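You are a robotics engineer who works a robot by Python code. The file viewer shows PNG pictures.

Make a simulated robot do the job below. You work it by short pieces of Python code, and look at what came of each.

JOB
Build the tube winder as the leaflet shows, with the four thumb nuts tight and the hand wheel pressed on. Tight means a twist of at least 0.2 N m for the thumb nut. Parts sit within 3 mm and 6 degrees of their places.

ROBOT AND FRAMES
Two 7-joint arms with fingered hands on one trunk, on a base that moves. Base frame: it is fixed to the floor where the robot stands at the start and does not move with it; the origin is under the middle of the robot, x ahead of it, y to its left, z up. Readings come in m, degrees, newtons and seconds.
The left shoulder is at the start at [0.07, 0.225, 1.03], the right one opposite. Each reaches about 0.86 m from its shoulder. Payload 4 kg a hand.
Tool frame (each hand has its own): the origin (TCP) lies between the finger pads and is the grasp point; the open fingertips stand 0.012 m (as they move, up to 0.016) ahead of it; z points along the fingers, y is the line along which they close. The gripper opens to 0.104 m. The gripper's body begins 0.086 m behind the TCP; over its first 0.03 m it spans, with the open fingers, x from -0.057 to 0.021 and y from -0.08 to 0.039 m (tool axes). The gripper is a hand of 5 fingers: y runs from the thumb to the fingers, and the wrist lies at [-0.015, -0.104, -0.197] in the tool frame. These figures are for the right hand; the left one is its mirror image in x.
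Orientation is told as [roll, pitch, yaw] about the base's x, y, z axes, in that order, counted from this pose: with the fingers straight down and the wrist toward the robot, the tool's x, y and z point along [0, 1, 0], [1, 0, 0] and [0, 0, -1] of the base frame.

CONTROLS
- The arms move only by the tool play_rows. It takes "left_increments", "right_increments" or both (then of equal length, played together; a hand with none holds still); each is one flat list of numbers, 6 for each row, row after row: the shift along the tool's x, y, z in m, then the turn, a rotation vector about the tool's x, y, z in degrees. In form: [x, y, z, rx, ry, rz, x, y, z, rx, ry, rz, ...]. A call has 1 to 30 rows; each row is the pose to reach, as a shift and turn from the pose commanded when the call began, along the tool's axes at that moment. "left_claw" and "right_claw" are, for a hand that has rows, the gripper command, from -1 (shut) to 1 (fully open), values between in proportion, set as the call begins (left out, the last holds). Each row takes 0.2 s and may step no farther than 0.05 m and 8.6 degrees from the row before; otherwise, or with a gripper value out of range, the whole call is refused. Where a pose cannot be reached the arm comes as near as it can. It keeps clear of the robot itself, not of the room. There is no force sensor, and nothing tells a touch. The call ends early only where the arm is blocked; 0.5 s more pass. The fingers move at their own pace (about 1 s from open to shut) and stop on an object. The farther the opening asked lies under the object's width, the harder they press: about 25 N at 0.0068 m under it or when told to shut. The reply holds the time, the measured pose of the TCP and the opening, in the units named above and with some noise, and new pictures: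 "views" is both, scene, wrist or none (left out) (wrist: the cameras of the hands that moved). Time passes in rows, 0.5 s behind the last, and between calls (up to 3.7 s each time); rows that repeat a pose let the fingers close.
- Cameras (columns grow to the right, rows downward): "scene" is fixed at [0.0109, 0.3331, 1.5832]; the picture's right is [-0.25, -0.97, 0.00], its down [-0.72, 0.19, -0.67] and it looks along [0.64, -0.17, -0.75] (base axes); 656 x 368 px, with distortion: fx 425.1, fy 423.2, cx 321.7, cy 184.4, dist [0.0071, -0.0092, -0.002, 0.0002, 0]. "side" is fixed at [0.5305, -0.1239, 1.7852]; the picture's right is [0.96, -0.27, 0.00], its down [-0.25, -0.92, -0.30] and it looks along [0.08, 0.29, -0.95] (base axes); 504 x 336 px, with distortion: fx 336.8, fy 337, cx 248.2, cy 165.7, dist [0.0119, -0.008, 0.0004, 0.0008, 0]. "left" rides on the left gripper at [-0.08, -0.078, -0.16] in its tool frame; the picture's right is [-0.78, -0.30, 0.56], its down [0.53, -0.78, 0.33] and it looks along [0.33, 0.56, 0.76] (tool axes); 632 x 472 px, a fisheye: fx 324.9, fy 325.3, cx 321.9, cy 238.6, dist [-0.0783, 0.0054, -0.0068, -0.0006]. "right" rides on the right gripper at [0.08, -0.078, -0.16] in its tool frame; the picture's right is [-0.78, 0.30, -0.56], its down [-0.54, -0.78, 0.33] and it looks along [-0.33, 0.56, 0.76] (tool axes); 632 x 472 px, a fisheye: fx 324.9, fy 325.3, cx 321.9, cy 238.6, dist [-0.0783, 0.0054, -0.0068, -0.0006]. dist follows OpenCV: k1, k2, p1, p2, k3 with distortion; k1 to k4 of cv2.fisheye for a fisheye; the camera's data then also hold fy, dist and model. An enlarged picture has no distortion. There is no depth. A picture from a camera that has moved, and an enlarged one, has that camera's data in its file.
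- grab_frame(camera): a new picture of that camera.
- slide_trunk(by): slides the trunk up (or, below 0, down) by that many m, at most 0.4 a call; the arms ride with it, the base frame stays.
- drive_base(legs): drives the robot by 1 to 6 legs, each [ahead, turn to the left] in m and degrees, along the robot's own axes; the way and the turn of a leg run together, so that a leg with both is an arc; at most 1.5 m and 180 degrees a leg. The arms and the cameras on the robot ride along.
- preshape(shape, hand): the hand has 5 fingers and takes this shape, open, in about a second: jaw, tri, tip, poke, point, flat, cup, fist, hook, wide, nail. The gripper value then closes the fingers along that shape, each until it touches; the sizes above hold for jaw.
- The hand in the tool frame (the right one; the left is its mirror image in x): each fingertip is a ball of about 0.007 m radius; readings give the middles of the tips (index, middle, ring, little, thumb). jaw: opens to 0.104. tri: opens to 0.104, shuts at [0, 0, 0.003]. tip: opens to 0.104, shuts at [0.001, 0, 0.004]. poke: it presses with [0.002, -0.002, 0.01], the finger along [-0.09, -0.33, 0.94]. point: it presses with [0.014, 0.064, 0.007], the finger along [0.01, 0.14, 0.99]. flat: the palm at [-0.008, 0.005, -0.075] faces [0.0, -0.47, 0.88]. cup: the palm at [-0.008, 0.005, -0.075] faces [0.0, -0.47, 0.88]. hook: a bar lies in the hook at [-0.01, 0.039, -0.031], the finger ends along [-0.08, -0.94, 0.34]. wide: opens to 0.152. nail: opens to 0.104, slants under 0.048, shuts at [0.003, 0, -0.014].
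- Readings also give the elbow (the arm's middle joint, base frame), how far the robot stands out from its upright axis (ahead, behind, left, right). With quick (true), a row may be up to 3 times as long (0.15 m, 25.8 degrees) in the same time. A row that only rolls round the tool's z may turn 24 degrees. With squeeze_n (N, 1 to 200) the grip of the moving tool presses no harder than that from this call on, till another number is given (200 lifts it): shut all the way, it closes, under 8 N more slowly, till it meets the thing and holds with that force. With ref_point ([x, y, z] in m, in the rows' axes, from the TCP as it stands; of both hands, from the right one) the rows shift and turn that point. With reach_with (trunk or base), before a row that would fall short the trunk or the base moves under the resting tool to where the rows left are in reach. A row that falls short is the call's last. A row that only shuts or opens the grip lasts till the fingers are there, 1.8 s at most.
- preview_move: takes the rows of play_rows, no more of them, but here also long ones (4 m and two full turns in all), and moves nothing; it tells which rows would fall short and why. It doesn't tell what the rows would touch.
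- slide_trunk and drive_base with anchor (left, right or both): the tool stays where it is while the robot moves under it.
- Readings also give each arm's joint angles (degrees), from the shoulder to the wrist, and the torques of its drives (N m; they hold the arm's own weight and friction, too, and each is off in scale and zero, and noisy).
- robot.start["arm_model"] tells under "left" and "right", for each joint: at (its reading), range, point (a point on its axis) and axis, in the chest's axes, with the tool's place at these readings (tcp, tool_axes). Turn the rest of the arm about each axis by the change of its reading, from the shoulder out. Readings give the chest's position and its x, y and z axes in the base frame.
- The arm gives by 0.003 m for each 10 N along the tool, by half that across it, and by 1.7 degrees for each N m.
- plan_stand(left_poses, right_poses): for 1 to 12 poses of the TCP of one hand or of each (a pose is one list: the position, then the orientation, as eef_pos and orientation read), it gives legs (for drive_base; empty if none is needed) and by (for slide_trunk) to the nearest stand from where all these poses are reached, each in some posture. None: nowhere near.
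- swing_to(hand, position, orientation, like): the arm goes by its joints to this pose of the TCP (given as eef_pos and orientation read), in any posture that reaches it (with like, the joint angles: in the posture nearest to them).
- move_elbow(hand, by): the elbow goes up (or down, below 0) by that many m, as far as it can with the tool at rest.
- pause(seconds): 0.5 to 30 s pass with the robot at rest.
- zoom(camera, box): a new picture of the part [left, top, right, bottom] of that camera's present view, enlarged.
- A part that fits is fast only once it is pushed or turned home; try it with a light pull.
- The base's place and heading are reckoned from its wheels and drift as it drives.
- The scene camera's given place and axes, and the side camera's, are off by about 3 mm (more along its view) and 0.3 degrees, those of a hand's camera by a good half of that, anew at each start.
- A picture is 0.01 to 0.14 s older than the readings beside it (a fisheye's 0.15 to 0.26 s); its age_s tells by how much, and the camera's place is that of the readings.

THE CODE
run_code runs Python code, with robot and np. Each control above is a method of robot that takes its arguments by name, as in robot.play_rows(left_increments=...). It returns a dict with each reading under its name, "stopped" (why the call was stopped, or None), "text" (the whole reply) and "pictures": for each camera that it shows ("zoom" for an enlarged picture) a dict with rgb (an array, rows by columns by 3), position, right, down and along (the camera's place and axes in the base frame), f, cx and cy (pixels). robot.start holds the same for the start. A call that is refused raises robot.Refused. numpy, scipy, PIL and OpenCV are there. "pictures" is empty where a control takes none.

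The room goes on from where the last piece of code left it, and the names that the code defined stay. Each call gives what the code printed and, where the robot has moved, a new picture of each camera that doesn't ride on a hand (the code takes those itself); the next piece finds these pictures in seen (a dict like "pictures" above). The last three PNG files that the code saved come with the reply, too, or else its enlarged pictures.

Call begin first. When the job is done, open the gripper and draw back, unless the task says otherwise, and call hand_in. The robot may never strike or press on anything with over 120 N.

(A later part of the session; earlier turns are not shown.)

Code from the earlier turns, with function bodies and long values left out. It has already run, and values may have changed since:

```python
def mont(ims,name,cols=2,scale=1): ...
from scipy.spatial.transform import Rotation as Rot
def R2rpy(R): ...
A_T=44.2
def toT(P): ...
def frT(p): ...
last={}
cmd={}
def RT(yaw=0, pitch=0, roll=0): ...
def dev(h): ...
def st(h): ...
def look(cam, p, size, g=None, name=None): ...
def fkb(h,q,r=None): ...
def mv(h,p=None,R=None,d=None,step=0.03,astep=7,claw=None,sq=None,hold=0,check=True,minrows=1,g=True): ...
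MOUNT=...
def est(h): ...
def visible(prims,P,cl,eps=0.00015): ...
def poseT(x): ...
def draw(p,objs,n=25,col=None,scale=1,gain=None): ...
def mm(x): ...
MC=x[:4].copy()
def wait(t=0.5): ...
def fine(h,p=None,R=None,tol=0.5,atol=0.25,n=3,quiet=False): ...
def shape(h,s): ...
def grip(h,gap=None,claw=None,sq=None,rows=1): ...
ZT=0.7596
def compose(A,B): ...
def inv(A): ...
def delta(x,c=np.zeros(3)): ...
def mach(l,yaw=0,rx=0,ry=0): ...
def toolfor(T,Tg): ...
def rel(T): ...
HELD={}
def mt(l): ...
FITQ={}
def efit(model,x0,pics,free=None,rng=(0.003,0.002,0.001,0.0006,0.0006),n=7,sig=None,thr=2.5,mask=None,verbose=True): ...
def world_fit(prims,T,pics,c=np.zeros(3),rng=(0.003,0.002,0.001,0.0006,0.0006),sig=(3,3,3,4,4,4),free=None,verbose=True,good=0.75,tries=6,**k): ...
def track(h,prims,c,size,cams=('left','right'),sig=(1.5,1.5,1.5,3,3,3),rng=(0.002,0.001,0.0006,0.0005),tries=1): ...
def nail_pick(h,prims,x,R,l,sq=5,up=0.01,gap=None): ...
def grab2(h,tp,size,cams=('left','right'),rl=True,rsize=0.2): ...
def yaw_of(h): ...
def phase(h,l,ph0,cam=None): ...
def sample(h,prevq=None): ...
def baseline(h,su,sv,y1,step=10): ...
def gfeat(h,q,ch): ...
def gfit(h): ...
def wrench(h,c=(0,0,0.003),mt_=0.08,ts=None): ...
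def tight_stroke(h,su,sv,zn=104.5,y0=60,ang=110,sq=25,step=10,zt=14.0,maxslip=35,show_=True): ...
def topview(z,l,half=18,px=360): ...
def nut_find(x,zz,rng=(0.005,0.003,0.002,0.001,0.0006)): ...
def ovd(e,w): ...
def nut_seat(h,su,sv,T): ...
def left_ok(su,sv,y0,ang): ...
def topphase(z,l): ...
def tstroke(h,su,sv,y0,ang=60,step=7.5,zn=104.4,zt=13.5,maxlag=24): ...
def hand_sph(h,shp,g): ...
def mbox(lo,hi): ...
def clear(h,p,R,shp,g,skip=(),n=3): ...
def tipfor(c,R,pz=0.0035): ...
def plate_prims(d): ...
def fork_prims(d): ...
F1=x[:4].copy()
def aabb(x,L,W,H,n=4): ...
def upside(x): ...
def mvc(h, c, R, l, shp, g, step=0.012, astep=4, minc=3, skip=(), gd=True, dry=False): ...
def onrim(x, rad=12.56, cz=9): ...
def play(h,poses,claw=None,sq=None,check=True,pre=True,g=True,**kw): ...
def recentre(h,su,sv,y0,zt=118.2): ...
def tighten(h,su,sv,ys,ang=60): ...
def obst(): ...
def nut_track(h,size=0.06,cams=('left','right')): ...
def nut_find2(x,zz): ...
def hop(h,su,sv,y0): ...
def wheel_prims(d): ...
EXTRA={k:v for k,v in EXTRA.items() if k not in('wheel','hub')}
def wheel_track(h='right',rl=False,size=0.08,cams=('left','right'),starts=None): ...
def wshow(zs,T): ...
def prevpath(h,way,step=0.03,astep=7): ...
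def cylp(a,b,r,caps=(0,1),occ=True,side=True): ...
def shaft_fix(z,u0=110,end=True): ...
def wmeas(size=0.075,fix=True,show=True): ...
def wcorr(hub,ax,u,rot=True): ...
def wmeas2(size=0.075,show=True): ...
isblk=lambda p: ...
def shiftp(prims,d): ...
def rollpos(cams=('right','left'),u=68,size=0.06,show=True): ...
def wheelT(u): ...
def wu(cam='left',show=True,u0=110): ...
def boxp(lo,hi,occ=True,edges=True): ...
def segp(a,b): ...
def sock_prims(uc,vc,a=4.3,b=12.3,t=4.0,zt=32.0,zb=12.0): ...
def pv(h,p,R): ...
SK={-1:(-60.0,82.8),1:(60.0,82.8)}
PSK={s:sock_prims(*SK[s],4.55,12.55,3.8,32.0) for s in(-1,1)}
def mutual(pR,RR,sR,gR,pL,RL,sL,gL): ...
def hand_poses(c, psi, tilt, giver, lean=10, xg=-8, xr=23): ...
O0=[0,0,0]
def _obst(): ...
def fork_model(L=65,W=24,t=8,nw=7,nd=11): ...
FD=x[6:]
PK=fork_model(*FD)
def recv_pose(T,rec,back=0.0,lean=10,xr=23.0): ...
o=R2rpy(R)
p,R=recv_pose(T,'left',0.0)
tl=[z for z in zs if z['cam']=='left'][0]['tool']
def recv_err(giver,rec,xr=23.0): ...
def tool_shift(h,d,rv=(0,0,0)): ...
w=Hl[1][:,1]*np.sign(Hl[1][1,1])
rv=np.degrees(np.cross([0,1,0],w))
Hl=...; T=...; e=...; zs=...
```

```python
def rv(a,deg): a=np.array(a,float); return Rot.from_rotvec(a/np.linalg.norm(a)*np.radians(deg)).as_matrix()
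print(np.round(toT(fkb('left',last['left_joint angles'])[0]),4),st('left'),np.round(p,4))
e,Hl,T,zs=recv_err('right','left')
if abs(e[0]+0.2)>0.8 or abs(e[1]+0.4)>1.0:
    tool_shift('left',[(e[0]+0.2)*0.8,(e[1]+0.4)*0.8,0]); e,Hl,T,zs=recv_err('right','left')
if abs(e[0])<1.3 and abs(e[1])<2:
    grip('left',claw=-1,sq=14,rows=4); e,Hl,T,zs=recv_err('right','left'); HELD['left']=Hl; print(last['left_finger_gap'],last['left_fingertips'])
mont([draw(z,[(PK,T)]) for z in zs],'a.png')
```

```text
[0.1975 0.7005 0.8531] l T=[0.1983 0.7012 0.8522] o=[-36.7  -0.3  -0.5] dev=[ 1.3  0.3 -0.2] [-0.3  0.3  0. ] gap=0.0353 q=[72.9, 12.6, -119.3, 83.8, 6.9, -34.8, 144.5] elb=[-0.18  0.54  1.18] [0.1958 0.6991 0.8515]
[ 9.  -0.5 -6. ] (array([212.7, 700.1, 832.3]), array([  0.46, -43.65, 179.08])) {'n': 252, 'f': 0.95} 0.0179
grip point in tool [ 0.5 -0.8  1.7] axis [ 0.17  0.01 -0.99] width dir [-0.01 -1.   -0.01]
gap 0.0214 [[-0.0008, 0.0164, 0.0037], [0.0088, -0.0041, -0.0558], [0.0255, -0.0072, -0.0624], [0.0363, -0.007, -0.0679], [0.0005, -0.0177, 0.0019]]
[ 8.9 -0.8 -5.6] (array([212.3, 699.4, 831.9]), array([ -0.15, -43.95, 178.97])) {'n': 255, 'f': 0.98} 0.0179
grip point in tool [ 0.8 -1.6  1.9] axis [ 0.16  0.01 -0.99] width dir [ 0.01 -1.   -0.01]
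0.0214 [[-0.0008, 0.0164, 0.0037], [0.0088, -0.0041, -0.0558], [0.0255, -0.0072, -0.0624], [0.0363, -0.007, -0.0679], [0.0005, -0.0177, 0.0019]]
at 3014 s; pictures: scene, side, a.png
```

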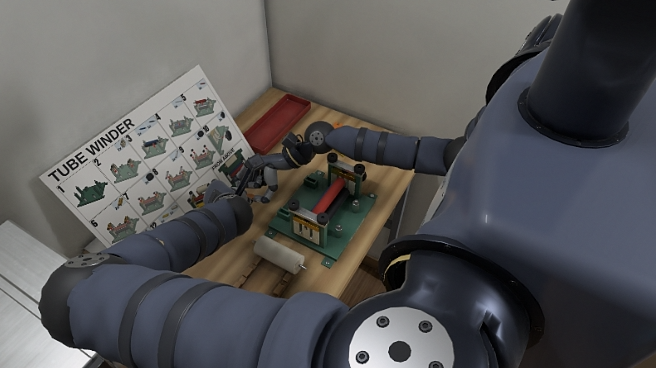

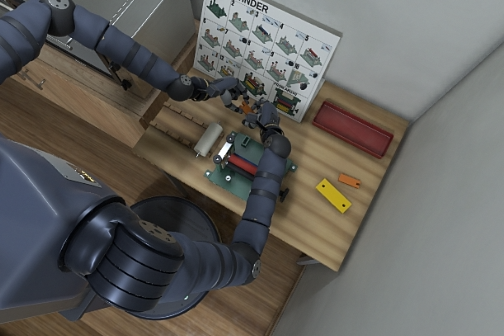

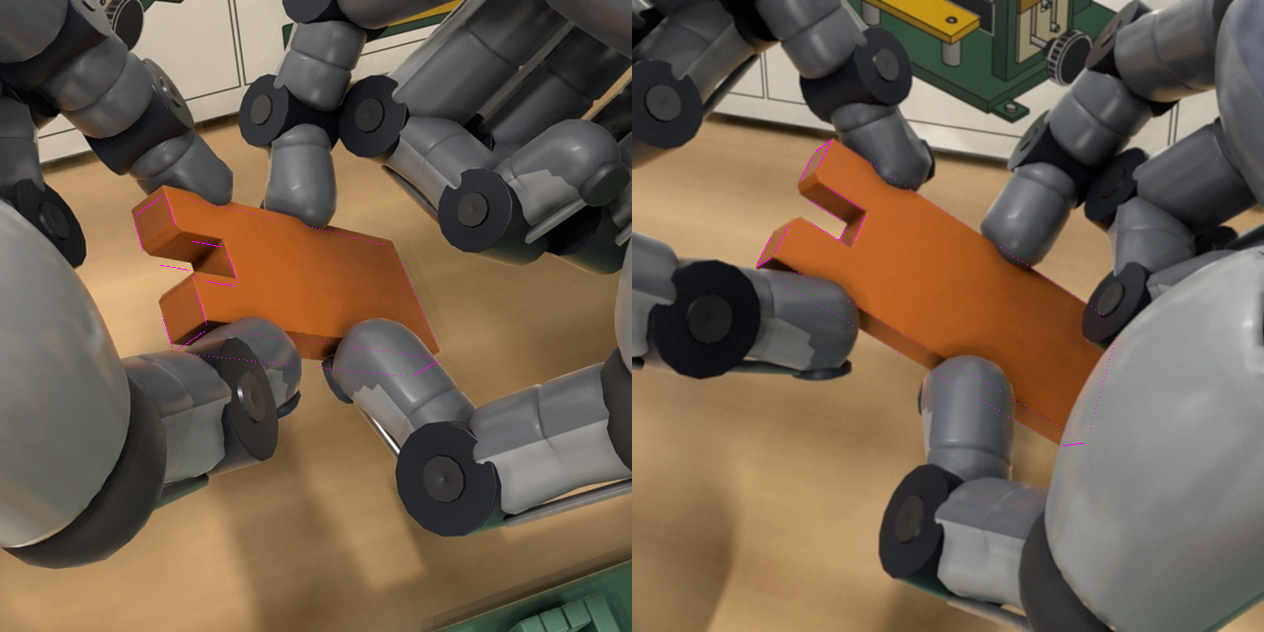

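```python
grip('right',gap=0.042,rows=3)
P,R=cmd['right']; mv('right',p=toT(P-R[:,2]*0.032),step=0.008)
T,zs=track('left',PK,(0,0,4),0.10); mont([draw(z,[(PK,T)]) for z in zs],'a.png'); print(np.round(HELD['left'][1][:,0],3))
tp=mt([-60,82.8,35])
for p,o in [((0.37,0.71,0.85),(70,0,25)),((0.37,0.71,0.85),(50,0,35)),((0.38,0.72,0.84),(40,0,45)),((0.38,0.72,0.84),(60,-15,40))]:
    R=RT(*o); cp=toT(frT(p)+R@MOUNT['right'][0]); d=(R@MOUNT['right'][1]).T@(frT(tp)-frT(cp)); d/=np.linalg.norm(d)
    pl=mt([-60,82.8,95]); print(p,o,np.round(cp,3),np.round(d,2),clear('right',np.array(p),R,'nail',42,n=1),mutual(p,R,'nail',42,pl,RT(0,0,10),'tip',24),prevpath('right',[((0.33,0.70,0.87),RT(15,0,40)),(p,R)]))
```

```text
gap 0.0421 [[0.0015, 0.0279, -0.0144], [-0.0093, -0.004, -0.0473], [-0.0248, -0.0072, -0.0547], [-0.0359, -0.008, -0.0618], [0.0023, -0.0286, -0.0148]]
[ 0.6 -0.7 24.4] (array([211.9, 700.2, 832.8]), array([ -0.62, -44.41, 178.92])) {'n': 273, 'f': 0.98} 0.0214
[ 0.155  0.011 -0.988]
(0.37, 0.71, 0.85) (70, 0, 25) [0.44  0.678 1.028] [-0.32 -0.14  0.94] [(62, 'leaflet', (-43, 35, -38))] (73, (6, 49, -29), (-2, 43, -36)) (13, 'every row is in reach', [])
(0.37, 0.71, 0.85) (50, 0, 35) [0.445 0.679 1.026] [-0.41  0.01  0.91] [(55, 'leaflet', (-43, 35, -38))] (92, (4, 44, -17), (-2, 43, -36)) (10, 'every row is in reach', [])
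(0.38, 0.72, 0.84) (40, 0, 45) [0.471 0.696 1.009] [-0.45  0.1   0.89] [(39, 'tray', (-43, 35, -38))] (119, (4, 44, -17), (-2, 43, -36)) (8, 'right hand would fall short: row 8 (row 8: the arm is stretched; short by 0.006 m and 2.0 degrees; the last pose is in reach with the trunk moved by -0.15 m; with reach_with the robot looks for a place from which the rows are in r', [])
(0.38, 0.72, 0.84) (60, -15, 40) [0.503 0.695 0.988] [-0.37  0.01  0.93] [(43, 'leaflet', (-43, 35, -38))] (102, (4, 44, -17), (-2, 43, -36)) (11, 'right hand would fall short: row 10, 11 (row 10: the arm is stretched; short by 0.012 m and 8.0 degrees; the last pose is in reach with the trunk moved by -0.15 m; with reach_with the robot looks for a place from which the rows ar', [])
at 3017 s; pictures: scene, side, a.png
```

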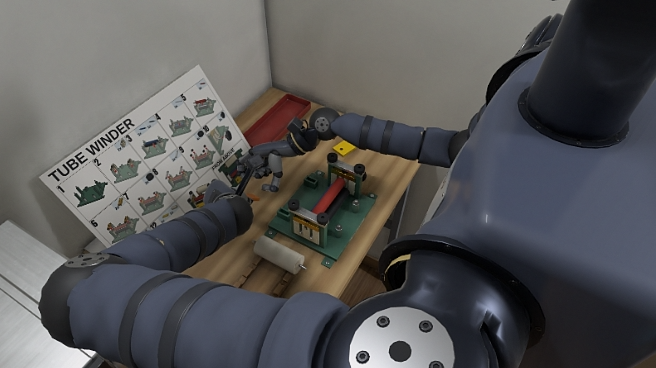

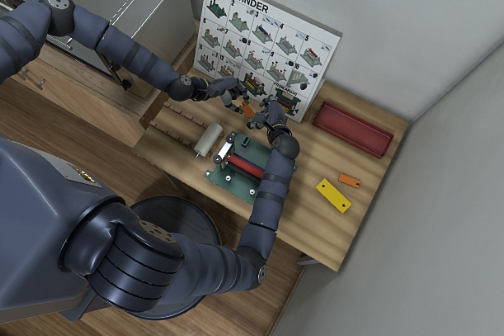

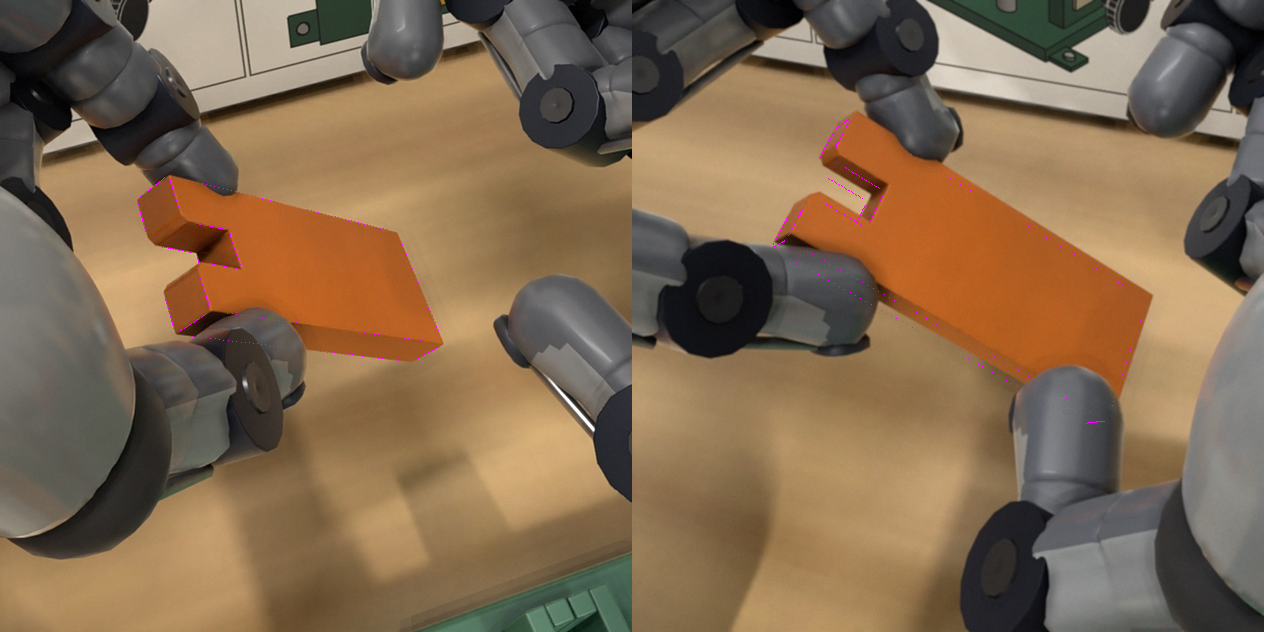

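```python
mvc('right',[0.33,0.70,0.87],RT(15,0,40),O0,'nail',42,step=0.025,astep=7)
mvc('right',[0.37,0.71,0.85],RT(50,0,35),O0,'nail',42,step=0.025,astep=7)
def forkT(s,hb,sy,du=0,dv=0):
    Rm=poseT(mm(MC))[1]; X=np.array([0,0,1.]); Y=np.array([0,sy,0.]); Rl=np.stack([X,Y,np.cross(X,Y)],1); Rf=Rm@Rl
    c=mach([SK[s][0]+du,SK[s][1]+dv,hb+FD[0]/2])[0]; return c-Rf@np.array([0,0,FD[2]/2000]),Rf
sy=np.sign(toT(T[1][:,1])[1]); p,R=toolfor(forkT(-1,42,sy),HELD['left']); o=R2rpy(R); o[2]-=A_T; print(sy,p,o,clear('left',p,R,'tip',24),clear('left',p-[0,0,0.03],R,'tip',34))
mvc('left',[0.23,0.685,0.865],R,O0,'tip',24,step=0.012,astep=5); print(last['left_finger_gap'])
mvc('left',p+[0,0,0.004],R,O0,'tip',24,step=0.010,astep=5); fine('left'); print(st('left'))
T,zs=track('left',PK,(-10,0,4),0.11); mont([draw(z,[(PK,T),(PSK[-1],poseT(mm(MC)))]) for z in zs],'a.png')
```

```text
-1.0 [0.2496 0.6276 0.8589] [ 8.9242 -0.6438  0.9338] [(6, 'nut-84,36', (0, -31, -15)), (10, 'sideL', (0, -31, -15)), (29, 'rollers', (0, -25, -6))] [(7, 'nut-84,36', (0, -40, -31)), (7, 'sideL', (0, -36, -15)), (9, 'rollers', (0, -36, -15))]
0.0203
fine l [0.2496 0.6276 0.8629] [ 0.  -0.5 -0.1] [-0.15  0.18  0.13]
l T=[0.2496 0.6276 0.862 ] o=[ 9.1 -0.5  1.1] dev=[ 0.   0.  -0.9] [-0.1  0.2  0.2] gap=0.0203 q=[58.2, -12.7, -96.0, 70.8, 22.5, -90.6, 89.5] elb=[-0.04  0.5   1.12]
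[ 1.4 -0.2 25.3] (array([244.3, 627.1, 838. ]), array([ 88.33, -89.25,  92.65])) {'n': 403, 'f': 0.98} 0.0203
at 3025 s; pictures: scene, side, a.png
```

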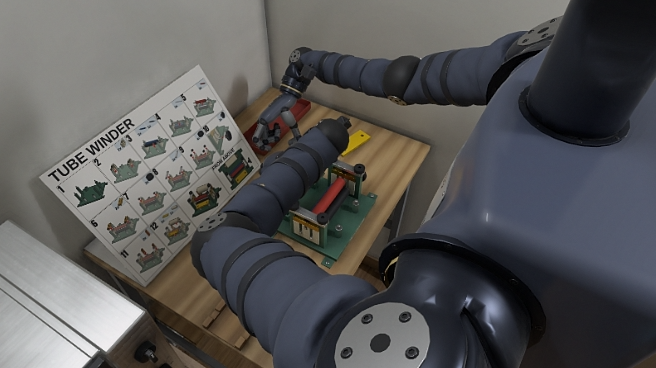

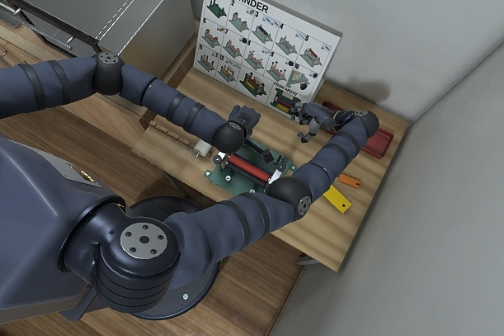

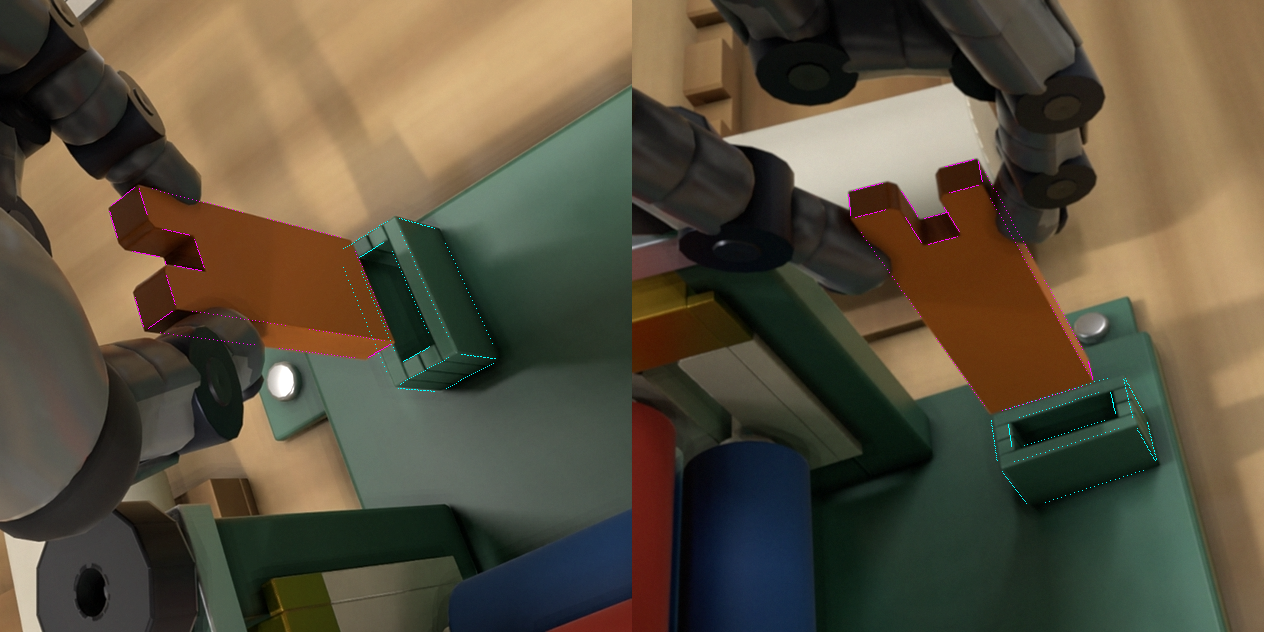

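```python
def camfix(z,prims,mask=None,starts=([0,0],[1,0],[-1,0],[0,1],[0,-1]),n=12):
    M=poseT(mm(MC)); best=None
    for s in starts:
        x=efit(lambda x,p:(prims,(M[0]+(z['right']*x[0]+z['down']*x[1])/1000,M[1])),s,[z],rng=(0.0015,0.001,0.0006,0.0004),n=n,sig=[2,2],thr=1.0,verbose=False,mask=mask)
        if best is None or FITQ['n']>best[0]: best=(FITQ['n'],x)
    x=best[1]; d=(z['right']*x[0]+z['down']*x[1])/1000; z['position']=z['position']-d; z['fixd']=-d; return best[0],np.round(x,1)
def occmask(prims,T):
    def f(p,X,q):
        P,R=T; return visible(prims,(X-P)@R,R.T@(p['position']-P))
    return f
def fmeas(h,s,size=0.10,show=True):
    P,R=compose(cmd[h],HELD[h]); tp=(toT(P)+mt([*SK[s],32]))/2; zs,tool=grab2(h,tp,size,rl=False); T0=compose(tool,HELD[h])
    sh=[camfix(z,PSK[s],occmask(PK,T0)) for z in zs]; zo=[z for z in zs if z['cam']==h][0]; T0=(T0[0]+zo['fixd'],T0[1]); M=poseT(mm(MC))
    res=[]
    for st_ in ([0]*6,[0,0,0.8,0,0,0],[0,0,-0.8,0,0,0],[0,0,0,0,2,0],[0,0,0,0,-2,0]):
        T1=world_fit(PK,compose(T0,delta(np.array(st_,float),np.array([0.023,0,0.004]))),zs,c=np.array([0,0,0.004]),rng=(0.002,0.001,0.0006,0.0005),sig=(1.5,1.5,1.5,3,3,3),tries=1,verbose=False,n=12,thr=1.2,mask=occmask(PSK[s],M)); res.append((FITQ['n'],T1))
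    n_,T=max(res,key=lambda r:r[0]); HELD[h]=compose(inv((tool[0]+zo['fixd'],tool[1])),T)
    b=rel((T[0]+T[1]@np.array([-FD[0]/2000,0,FD[2]/2000]),T[1]))[:3]; Rl=M[1].T@T[1]; e=np.r_[b[0]-SK[s][0],b[1]-SK[s][1],b[2]]
    ang=np.degrees([Rl[0,0],Rl[1,0],-Rl[0,1]*np.sign(Rl[1,1])])
    print('bottom du,dv,z',np.round(e,2),'lean u,v, yaw',np.round(ang,1),n_,sh,'in tool',np.round((HELD[h][0]+HELD[h][1]@[0.023,0,0.004])*1000,1),last[h+'_finger_gap'])
    if show: mont([draw(z,[(PK,T),(PSK[s],M)]) for z in zs],'a.png')
    return e,ang,T
def fcorr(h,s,T,hb,gain=1.0,rot=True):
    Tt=forkT(s,hb,np.sign(toT(T[1][:,1])[1])); bl=np.array([-FD[0]/2000,0,FD[2]/2000]); b0=T[0]+T[1]@bl; b1=Tt[0]+Tt[1]@bl
    dR=Rot.from_rotvec(Rot.from_matrix(Tt[1]@T[1].T).as_rotvec()*(gain if rot else 0)).as_matrix(); d=toT(b1-b0); d[:2]*=gain
    P,R=cmd[h]; return mv(h,p=toT(b0+dR@(P-b0))+d,R=dR@R,step=0.003)
e,ang,T=fmeas('left',-1); fcorr('left',-1,T,36); e,ang,T=fmeas('left',-1)
```

```text
bottom du,dv,z [-1.13 -0.64 45.82] lean u,v, yaw [0.  0.7 0.9] 407 [(133, array([ 0.5, -0.2])), (136, array([0.9, 0.3]))] in tool [ 0.8 -0.   1.5] 0.0203
bottom du,dv,z [ 0.82  0.86 36.7 ] lean u,v, yaw [-0.2  0.2 -0.1] 413 [(106, array([ 0.2, -0.6])), (109, array([1.1, 0.3]))] in tool [0.8 0.1 1.8] 0.0203
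at 3027 s; pictures: scene, side, a.png
```

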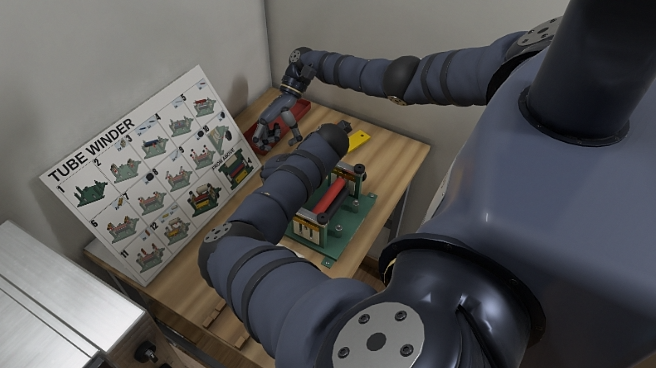

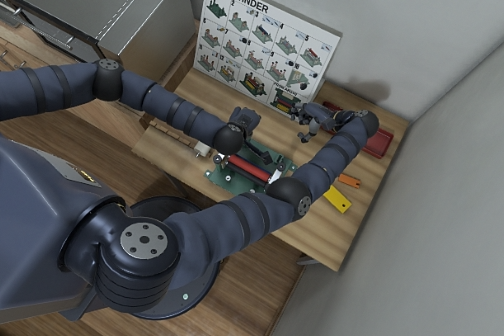

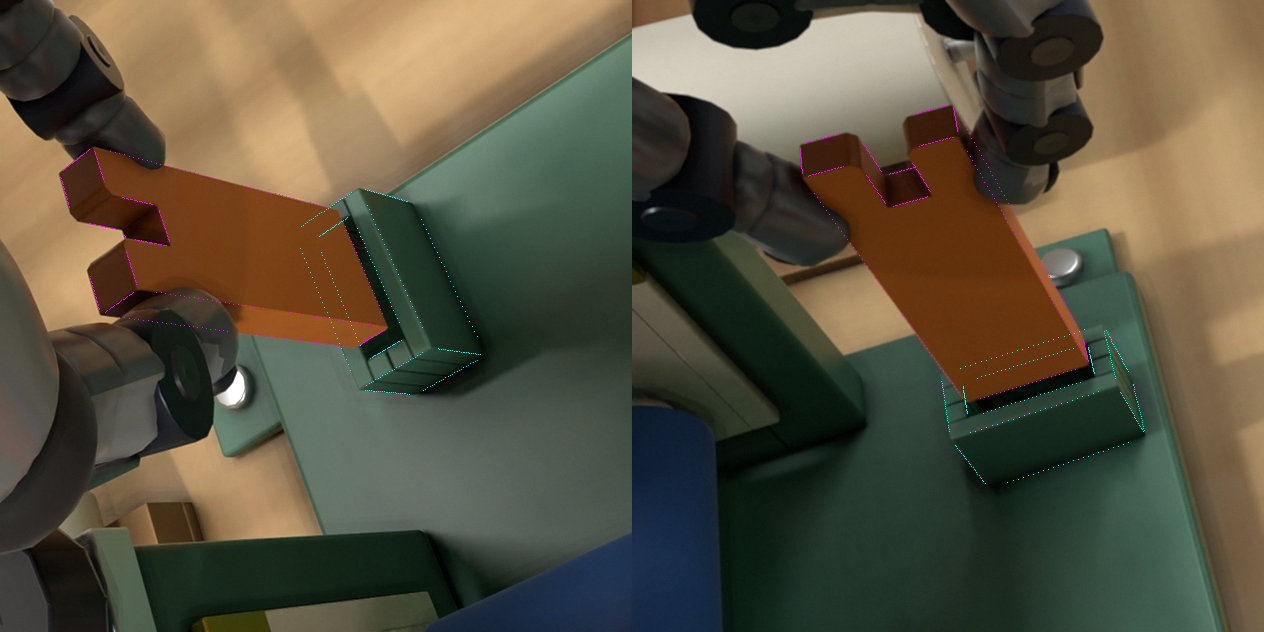

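```python
fcorr('left',-1,T,33.8,gain=0.7,rot=False); e,ang,T=fmeas('left',-1)
for i in range(4):
    if np.abs(e[:2]).max()<0.35: break
    fcorr('left',-1,T,33.6,gain=0.7,rot=False); e,ang,T=fmeas('left',-1)
if np.abs(e[:2]).max()<0.45:
    mv('left',d=[0,0,-0.005],step=0.0015); e,ang,T=fmeas('left',-1); print(dev('left'))
```

```text
bottom du,dv,z [-0.17 -0.62 32.55] lean u,v, yaw [-0.2  0.1 -0.1] 406 [(111, array([ 0.3, -1. ])), (109, array([1. , 0.2]))] in tool [0.8 0.1 1.5] 0.0203
bottom du,dv,z [ 0.96  0.09 33.59] lean u,v, yaw [-0.2  0.2 -0.1] 376 [(104, array([ 0.3, -0.6])), (110, array([1. , 0.3]))] in tool [0.9 0.2 2.1] 0.0203
bottom du,dv,z [-0.29  0.63 34.25] lean u,v, yaw [-0.2  0.2 -0.1] 408 [(107, array([-0.2,  0.3])), (104, array([1. , 0.2]))] in tool [ 0.7 -0.1  1.4] 0.0203
bottom du,dv,z [ 0.43 -0.07 33.07] lean u,v, yaw [-0.2  0.1 -0.1] 402 [(108, array([ 0.6, -0.4])), (110, array([1. , 0.3]))] in tool [0.8 0.1 1.8] 0.0203
bottom du,dv,z [ 0.4  -0.06 33.1 ] lean u,v, yaw [-0.2  0.1 -0.1] 402 [(106, array([ 0.7, -0.3])), (108, array([1. , 0.2]))] in tool [0.8 0.1 1.8] 0.0203
bottom du,dv,z [ 0.21 -0.48 28.55] lean u,v, yaw [-0.1  0.   0. ] 366 [(104, array([0.3, 0.3])), (109, array([1.1, 0.3]))] in tool [0.7 0.  1.4] 0.0203
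(array([ 1.2697, -1.0439, -1.7658]), array([-0.2891,  0.0113,  0.0758]))
at 3034 s; pictures: scene, side, a.png
```

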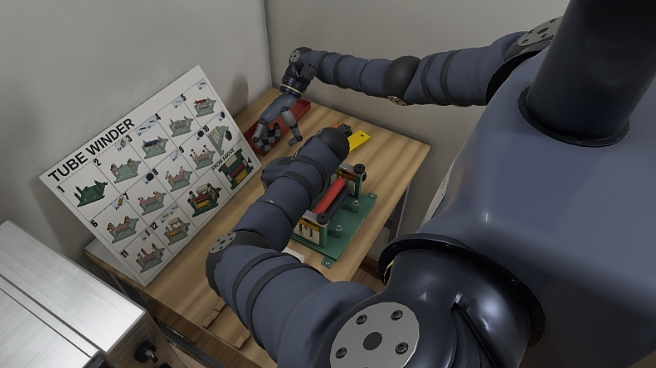

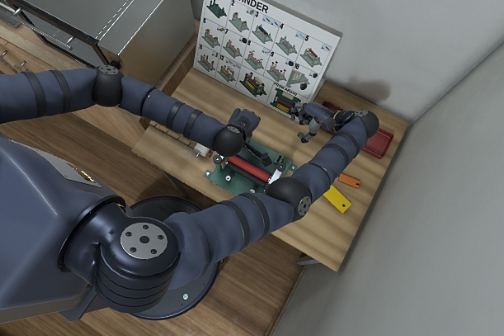

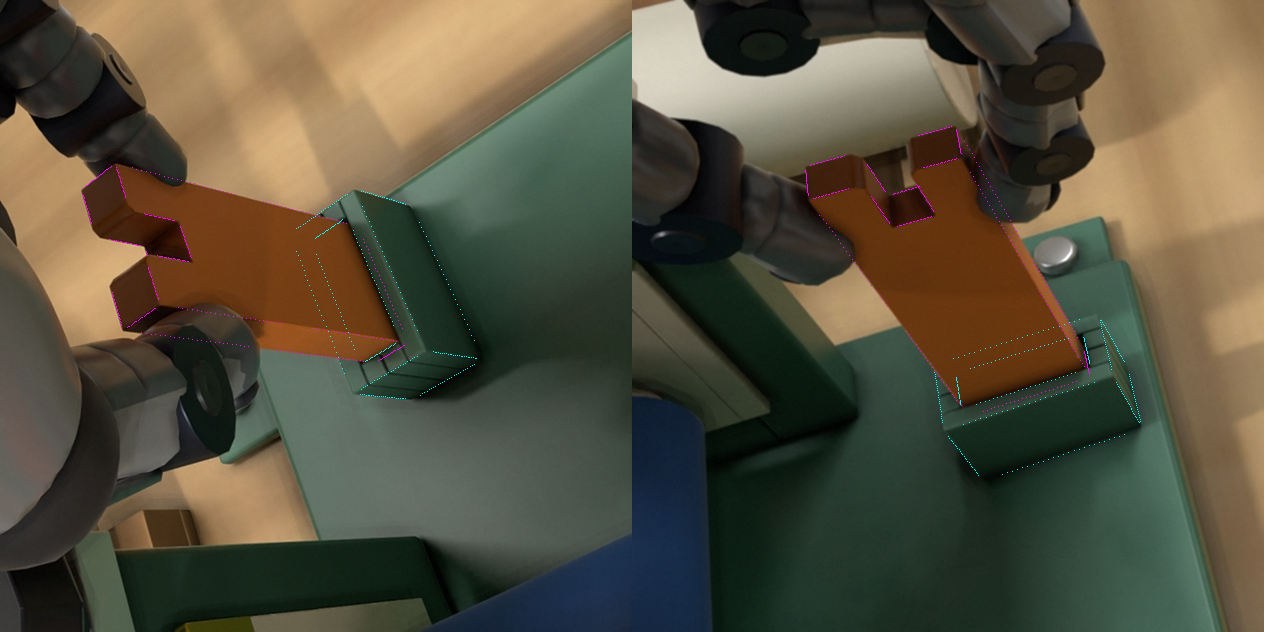

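```python
for d in (0.008,0.007,0.0025):
    mv('left',d=[0,0.0001,-d],step=0.002); e,ang,T=fmeas('left',-1); print(np.round(dev('left')[0],1),np.round(wrench('left')[0],1))
```

```text
bottom du,dv,z [ 0.45 -0.28 20.76] lean u,v, yaw [-0.6 -1.1  0.2] 335 [(94, array([ 0.1, -0.3])), (105, array([1.2, 0.4]))] in tool [0.8 0.2 1.8] 0.0203
[ 0.1 -0.9 -0.2] [ 0.3 -1.2  0.4 -0.  -0.  -0. ]
bottom du,dv,z [ 0.12 -0.11 14.79] lean u,v, yaw [-0.8 -0.9 -1.4] 326 [(104, array([ 0.5, -0.4])), (106, array([1.1, 0.4]))] in tool [ 1.  -0.1  1. ] 0.0202
[-0.7 -0.8 -0.4] [-0.1 -1.4 -0.6 -0.  -0.  -0. ]
bottom du,dv,z [ 0.18 -0.48 12.23] lean u,v, yaw [-0.3  0.  -0.9] 319 [(101, array([0.2, 0.1])), (100, array([1. , 0.4]))] in tool [1.1 0.5 1.4] 0.0191
[ 0.8 -1.5 -0.5] [-0.1 -1.1 -1.6 -0.1 -0.  -0. ]
at 3039 s; pictures: scene, side, a.png
```

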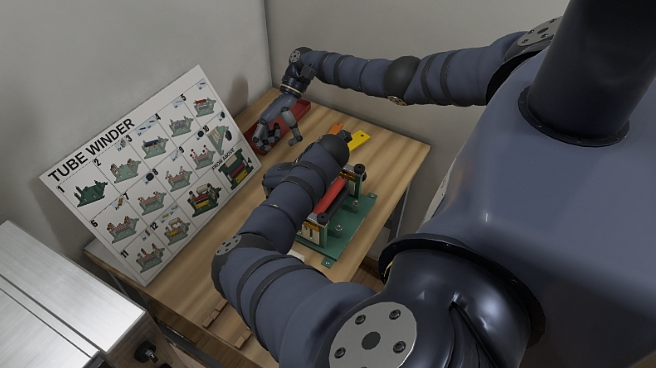

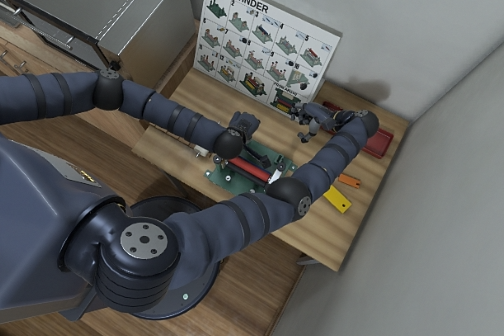

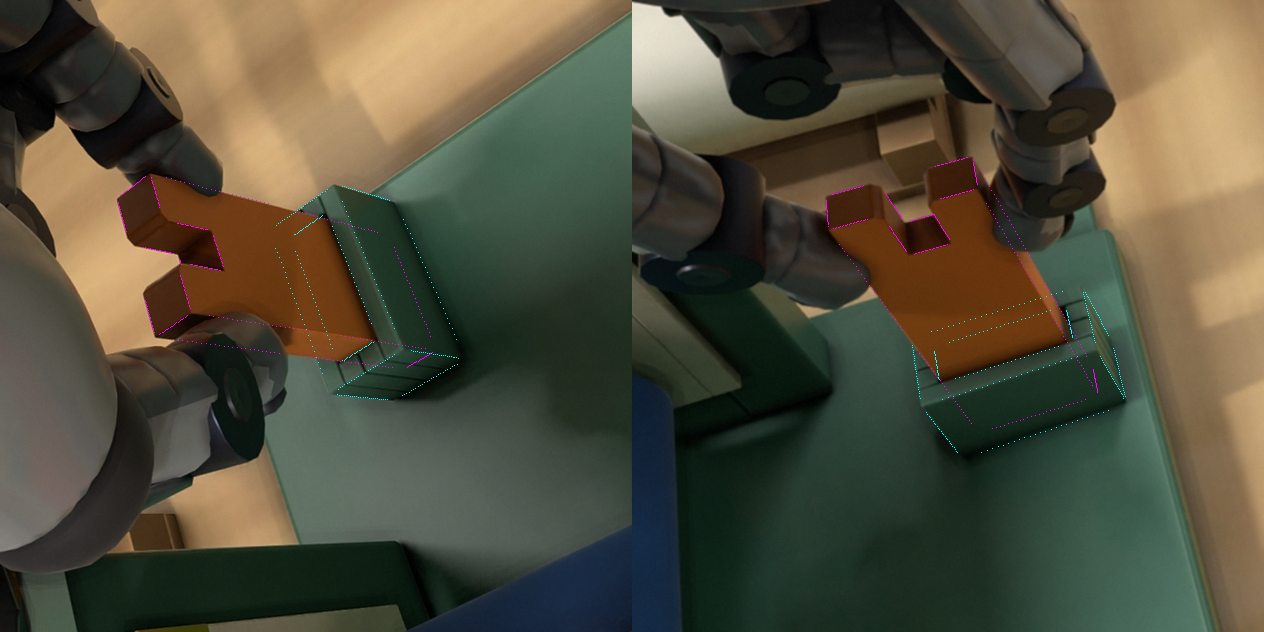

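```python
mv('left',d=[0,0,-0.002],step=0.001); e,ang,T=fmeas('left',-1); print(np.round(dev('left')[0],1),np.round(wrench('left')[0],1))
mv('left',d=[0,0,0.0012],step=0.001)
grip('left',gap=0.034,rows=3); wait(); e,ang,T=fmeas('left',-1); TFL=T
mv('left',d=[0.002,0.003,0.03],step=0.008); mv('left',d=[0.0,0.01,0.04],step=0.02); wait()
HELD['left']=compose(inv(est('left')),TFL); cmd_=cmd['left']; e,ang,T=fmeas('left',-1); TFL=T
```

```text
bottom du,dv,z [ 0.13 -0.49 12.39] lean u,v, yaw [ 0.5  0.  -0.8] 324 [(105, array([ 0.1, -0.6])), (100, array([1.1, 0.4]))] in tool [1.2 0.7 1. ] 0.0193
[ 1.5 -0.3  2.6] [ 0.2 -1.3 -5.4 -0.1 -0.  -0. ]
gap 0.032 [[0.0001, 0.0237, 0.0039], [0.0086, -0.0037, -0.0471], [0.0248, -0.0062, -0.0565], [0.0376, -0.0071, -0.0625], [0.0004, -0.0243, 0.003]]
bottom du,dv,z [-0.04 -0.45 12.14] lean u,v, yaw [ 0.   0.1 -0.2] 351 [(106, array([-0.3, -0.7])), (106, array([1. , 0.4]))] in tool [1.3 0.6 0.7] 0.032
bottom du,dv,z [ 0.01 -0.46 12.16] lean u,v, yaw [ 0.   0.  -0.2] 338 [(98, array([ 0.4, -0.6])), (109, array([1. , 0.1]))] in tool [ -8.4 -13.2  69.3] 0.032
at 3047 s; pictures: scene, side, a.png
```

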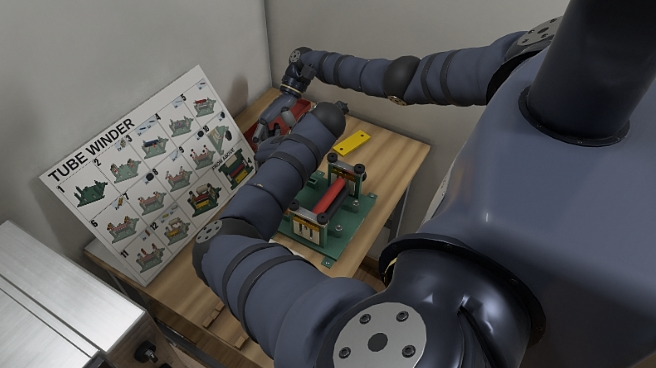

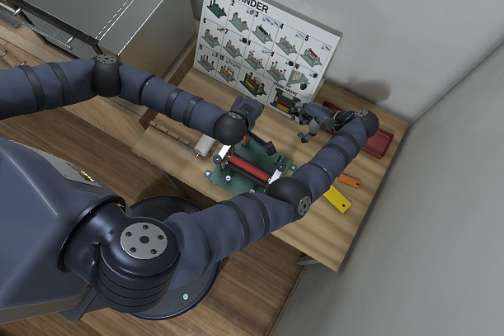

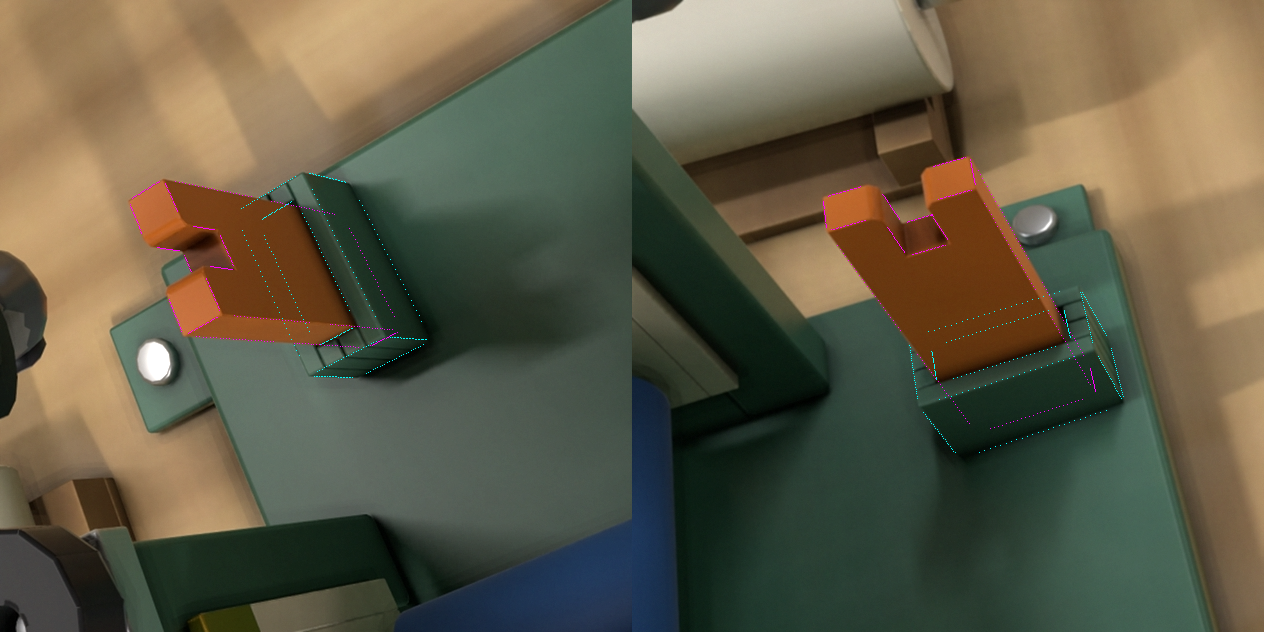

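```python
EXTRA['forkL']=mbox([-64,70,12],[-56,95,78])
mvc('left',[0.16,0.63,0.94],RT(-15,0,0),O0,'tip',32,step=0.03,astep=7)
mvc('left',[0.05,0.56,0.95],RT(-30,0,0),O0,'tip',32,step=0.03,astep=7)
print(prevpath('right',[((0.48,0.69,0.86),RT(15,0,5)),((0.585,0.683,0.80),RT(7)),((0.59,0.683,0.754),RT(7))]))
mvc('right',[0.48,0.69,0.86],RT(15,0,5),O0,'nail',42,step=0.03,astep=7)
grip('right',gap=0.034,rows=2)
mvc('right',[0.585,0.683,0.80],RT(7),O0,'nail',34,step=0.025,astep=7); fine('right'); print(st('right'))
z=look('right',[0.591,0.683,ZT+0.004],0.11)
F1=efit(lambda x,p:(PK,poseT(mm(x))),F1,[z],free=[0,1,3],n=12); mont([draw(z,[(PK,poseT(mm(F1)))])],'a.png')
```

```text
elbow [-0.037  0.515  1.148] [] None
(14, 'every row is in reach', [])
gap 0.0336 [[0.0015, 0.0243, -0.0138], [-0.0093, -0.004, -0.0473], [-0.0248, -0.0072, -0.0547], [-0.0356, -0.0082, -0.061], [0.0016, -0.0247, -0.0147]]
fine r [0.585 0.683 0.8  ] [-0.9 -0.2 -0.9] [-0.13  0.14 -0.13]
r T=[0.5848 0.682  0.7996] o=[0.1 0.1 7. ] dev=[-0.2 -1.  -0.4] [-0.1  0.1 -0. ] gap=0.0335 q=[13.3, 48.6, -15.5, 69.4, 63.9, -43.0, -20.4] elb=[0.56 0.28 1.07]
fit [591.42 683.32 759.6    7.17] n 128 inl 0.98
at 3062 s; pictures: scene, side, a.png
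```

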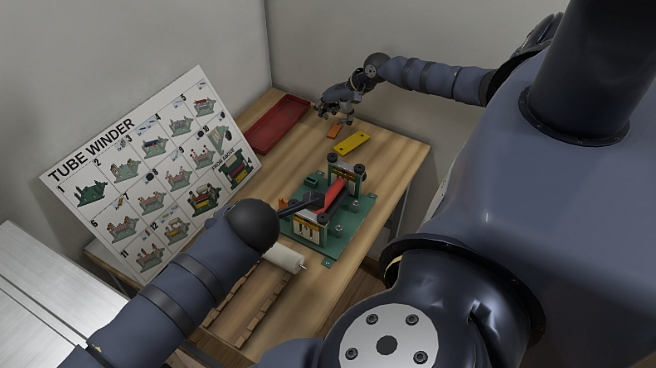

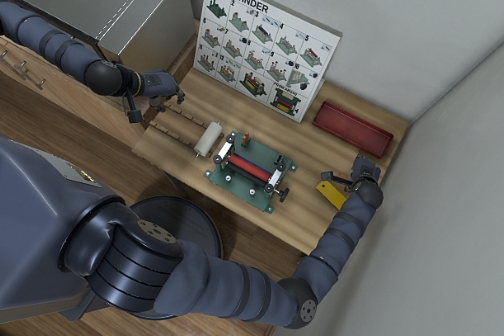

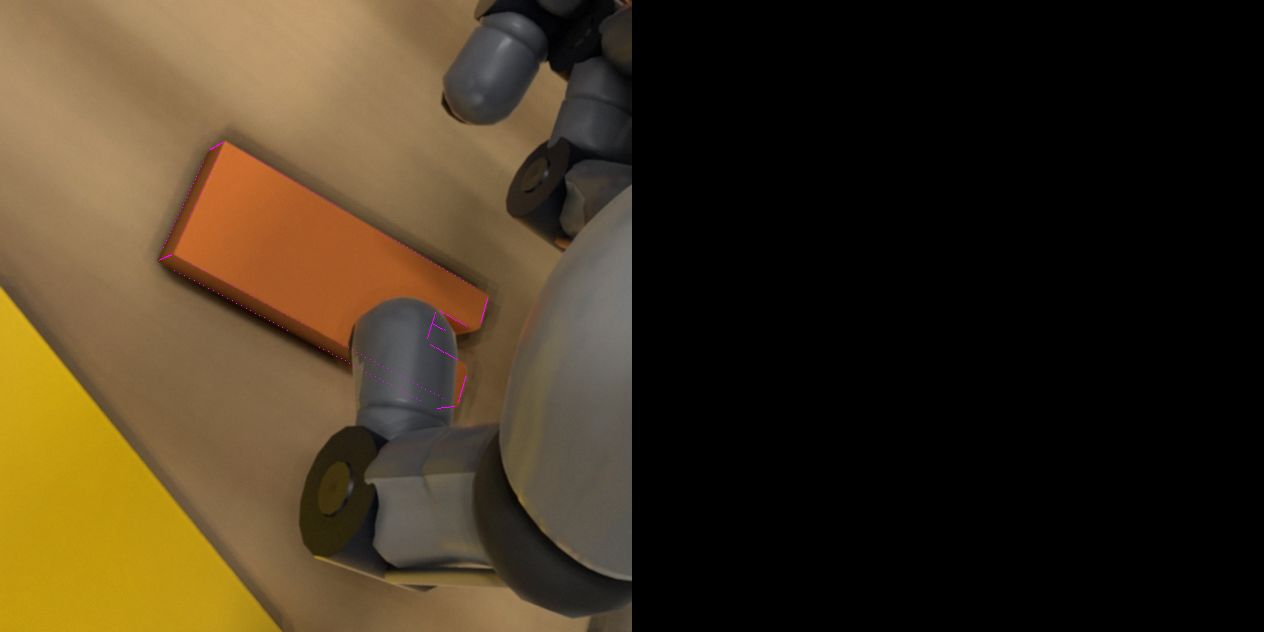

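```python
R=RT(F1[3]); 
nail_pick('right',PK,F1,R,(-2,0,8.6),sq=6,up=0.012); print(last['right_finger_gap'],last['right_fingertips'])
T,zs=track('right',PK,(0,0,4),0.10,cams=('right',)); mont([draw(z,[(PK,T)]) for z in zs],'a.png')
EXTRA.pop('fork10'); EXTRA.pop('fork11')
if last['right_finger_gap']>0.016:
    mvc('right',[0.57,0.705,0.785],RT(0),O0,'nail',20,step=0.010); print(last['right_finger_gap'])
    mvc('right',[0.36,0.715,0.785],RT(-5),O0,'nail',20,step=0.015); print(last['right_finger_gap'])
    mvc('right',[0.16,0.705,0.785],RT(-10),O0,'nail',20,step=0.015); print(last['right_finger_gap'])
    T,zs=track('right',PK,(0,0,4),0.10); mont([draw(z,[(PK,T)]) for z in zs],'a.png')
```

```text
fine r [0.5919 0.6844 0.7696] [-0.8  0.2 -0.4] [ 0.11 -0.29  0.18]
down [-0.9  0.7 -0.4]
gap 0.0188 [[0.0032, 0.0164, -0.0126], [-0.0094, -0.0041, -0.0544], [-0.0253, -0.0071, -0.0626], [-0.0357, -0.0079, -0.067], [0.0024, -0.0176, -0.0149]]
0.0186 [[0.0032, 0.0164, -0.0126], [-0.0085, -0.0022, -0.0583], [-0.0254, -0.0041, -0.0667], [-0.0371, -0.0063, -0.0701], [0.0024, -0.0176, -0.0149]]
[-0.  -0.6 -6.1] (array([590.7, 684.4, 770.2]), array([-0.19, -0.22,  7.11])) {'n': 100, 'f': 0.95} 0.0186
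0.0186
0.0185
0.0185
[-0.3  0.  -4.3] (array([160. , 706.9, 787.4]), array([  1.88,  -0.37, -11.14])) {'n': 192, 'f': 0.93} 0.0185
at 3082 s; pictures: scene, side, a.png
```

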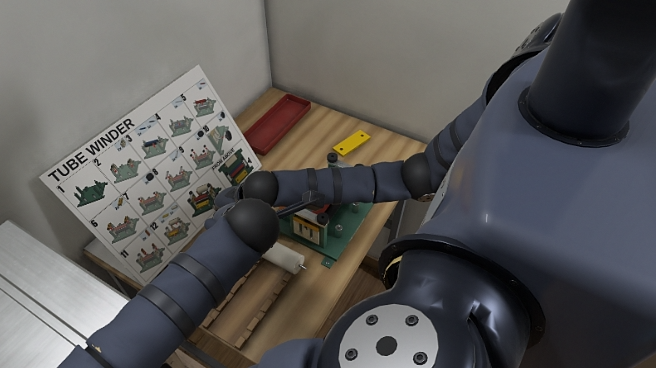

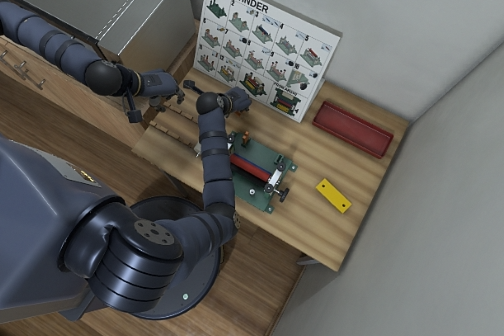

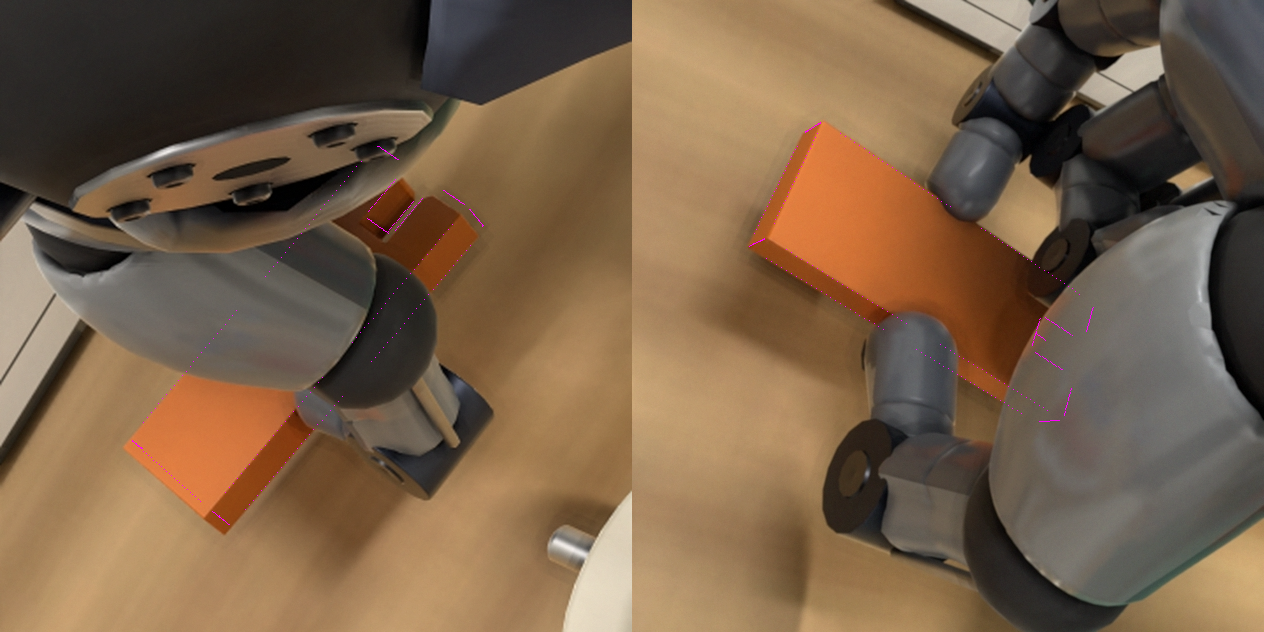

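```python
mvc('right',[0.16,0.705,0.760],RT(-10),O0,'nail',20,step=0.006); wait(); dz=toT(est('right')[0])[2]-0.7543; print(dz)
mv('right',d=[0,0,-dz],step=0.003); grip('right',gap=0.036,rows=3)
mv('right',d=[0,0,0.03],step=0.008); wait()
z=look('right',[0.16,0.706,ZT+0.004],0.11)
F1=efit(lambda x,p:(PK,poseT(mm(x))),[159.5,706.5,ZT*1000,-10.5],[z],free=[0,1,3],n=12); mont([draw(z,[(PK,poseT(mm(F1)))])],'a.png')
mvc('right',[0.20,0.705,0.87],RT(0,0,10),O0,'nail',36,step=0.025,astep=7)
mvc('right',[0.34,0.705,0.88],RT(0,0,30),O0,'nail',36,step=0.03,astep=7)
shape('right','tip'); grip('right',gap=0.036,rows=3)
shape('left','nail'); grip('left',gap=0.034,rows=3)
print(prevpath('left',[((0.13,0.68,0.88),RT(-15)),((0.152,0.707,0.80),RT(F1[3])),((0.152,0.707,0.754),RT(F1[3]))]))
```

```text
0.0028420660975957412
gap 0.0351 [[0.002, 0.0256, -0.0129], [-0.009, -0.0048, -0.0481], [-0.0249, -0.0074, -0.0553], [-0.0362, -0.0078, -0.0622], [0.0025, -0.0257, -0.0152]]
fit [159.65 704.36 759.6  -11.5 ] n 175 inl 0.82
tip 0.1016 [[-0.0001, 0.0574, 0.0038], [-0.009, -0.0048, -0.0481], [-0.0252, -0.0066, -0.0549], [-0.0362, -0.0078, -0.0622], [0.0011, -0.0603, 0.0018]] []
gap 0.0364 [[0.0003, 0.0257, 0.0043], [-0.0089, -0.0041, -0.0469], [-0.0252, -0.0066, -0.0549], [-0.0362, -0.0078, -0.0622], [0.0, -0.0269, 0.0024]]
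nail 0.0932 [[-0.0003, 0.0584, 0.0013], [0.0086, -0.0037, -0.0471], [0.0254, -0.0066, -0.0549], [0.0364, -0.009, -0.0624], [-0.0002, -0.0596, 0.0017]] []
gap 0.0335 [[-0.003, 0.024, -0.0142], [0.0086, -0.0037, -0.0471], [0.0254, -0.0066, -0.0549], [0.0362, -0.0078, -0.0619], [-0.0017, -0.025, -0.0148]]
(11, 'every row is in reach', [('elbow', 'oven', array([-0.196,  0.509,  1.111]))])
at 3097 s; pictures: scene, side, a.png
```

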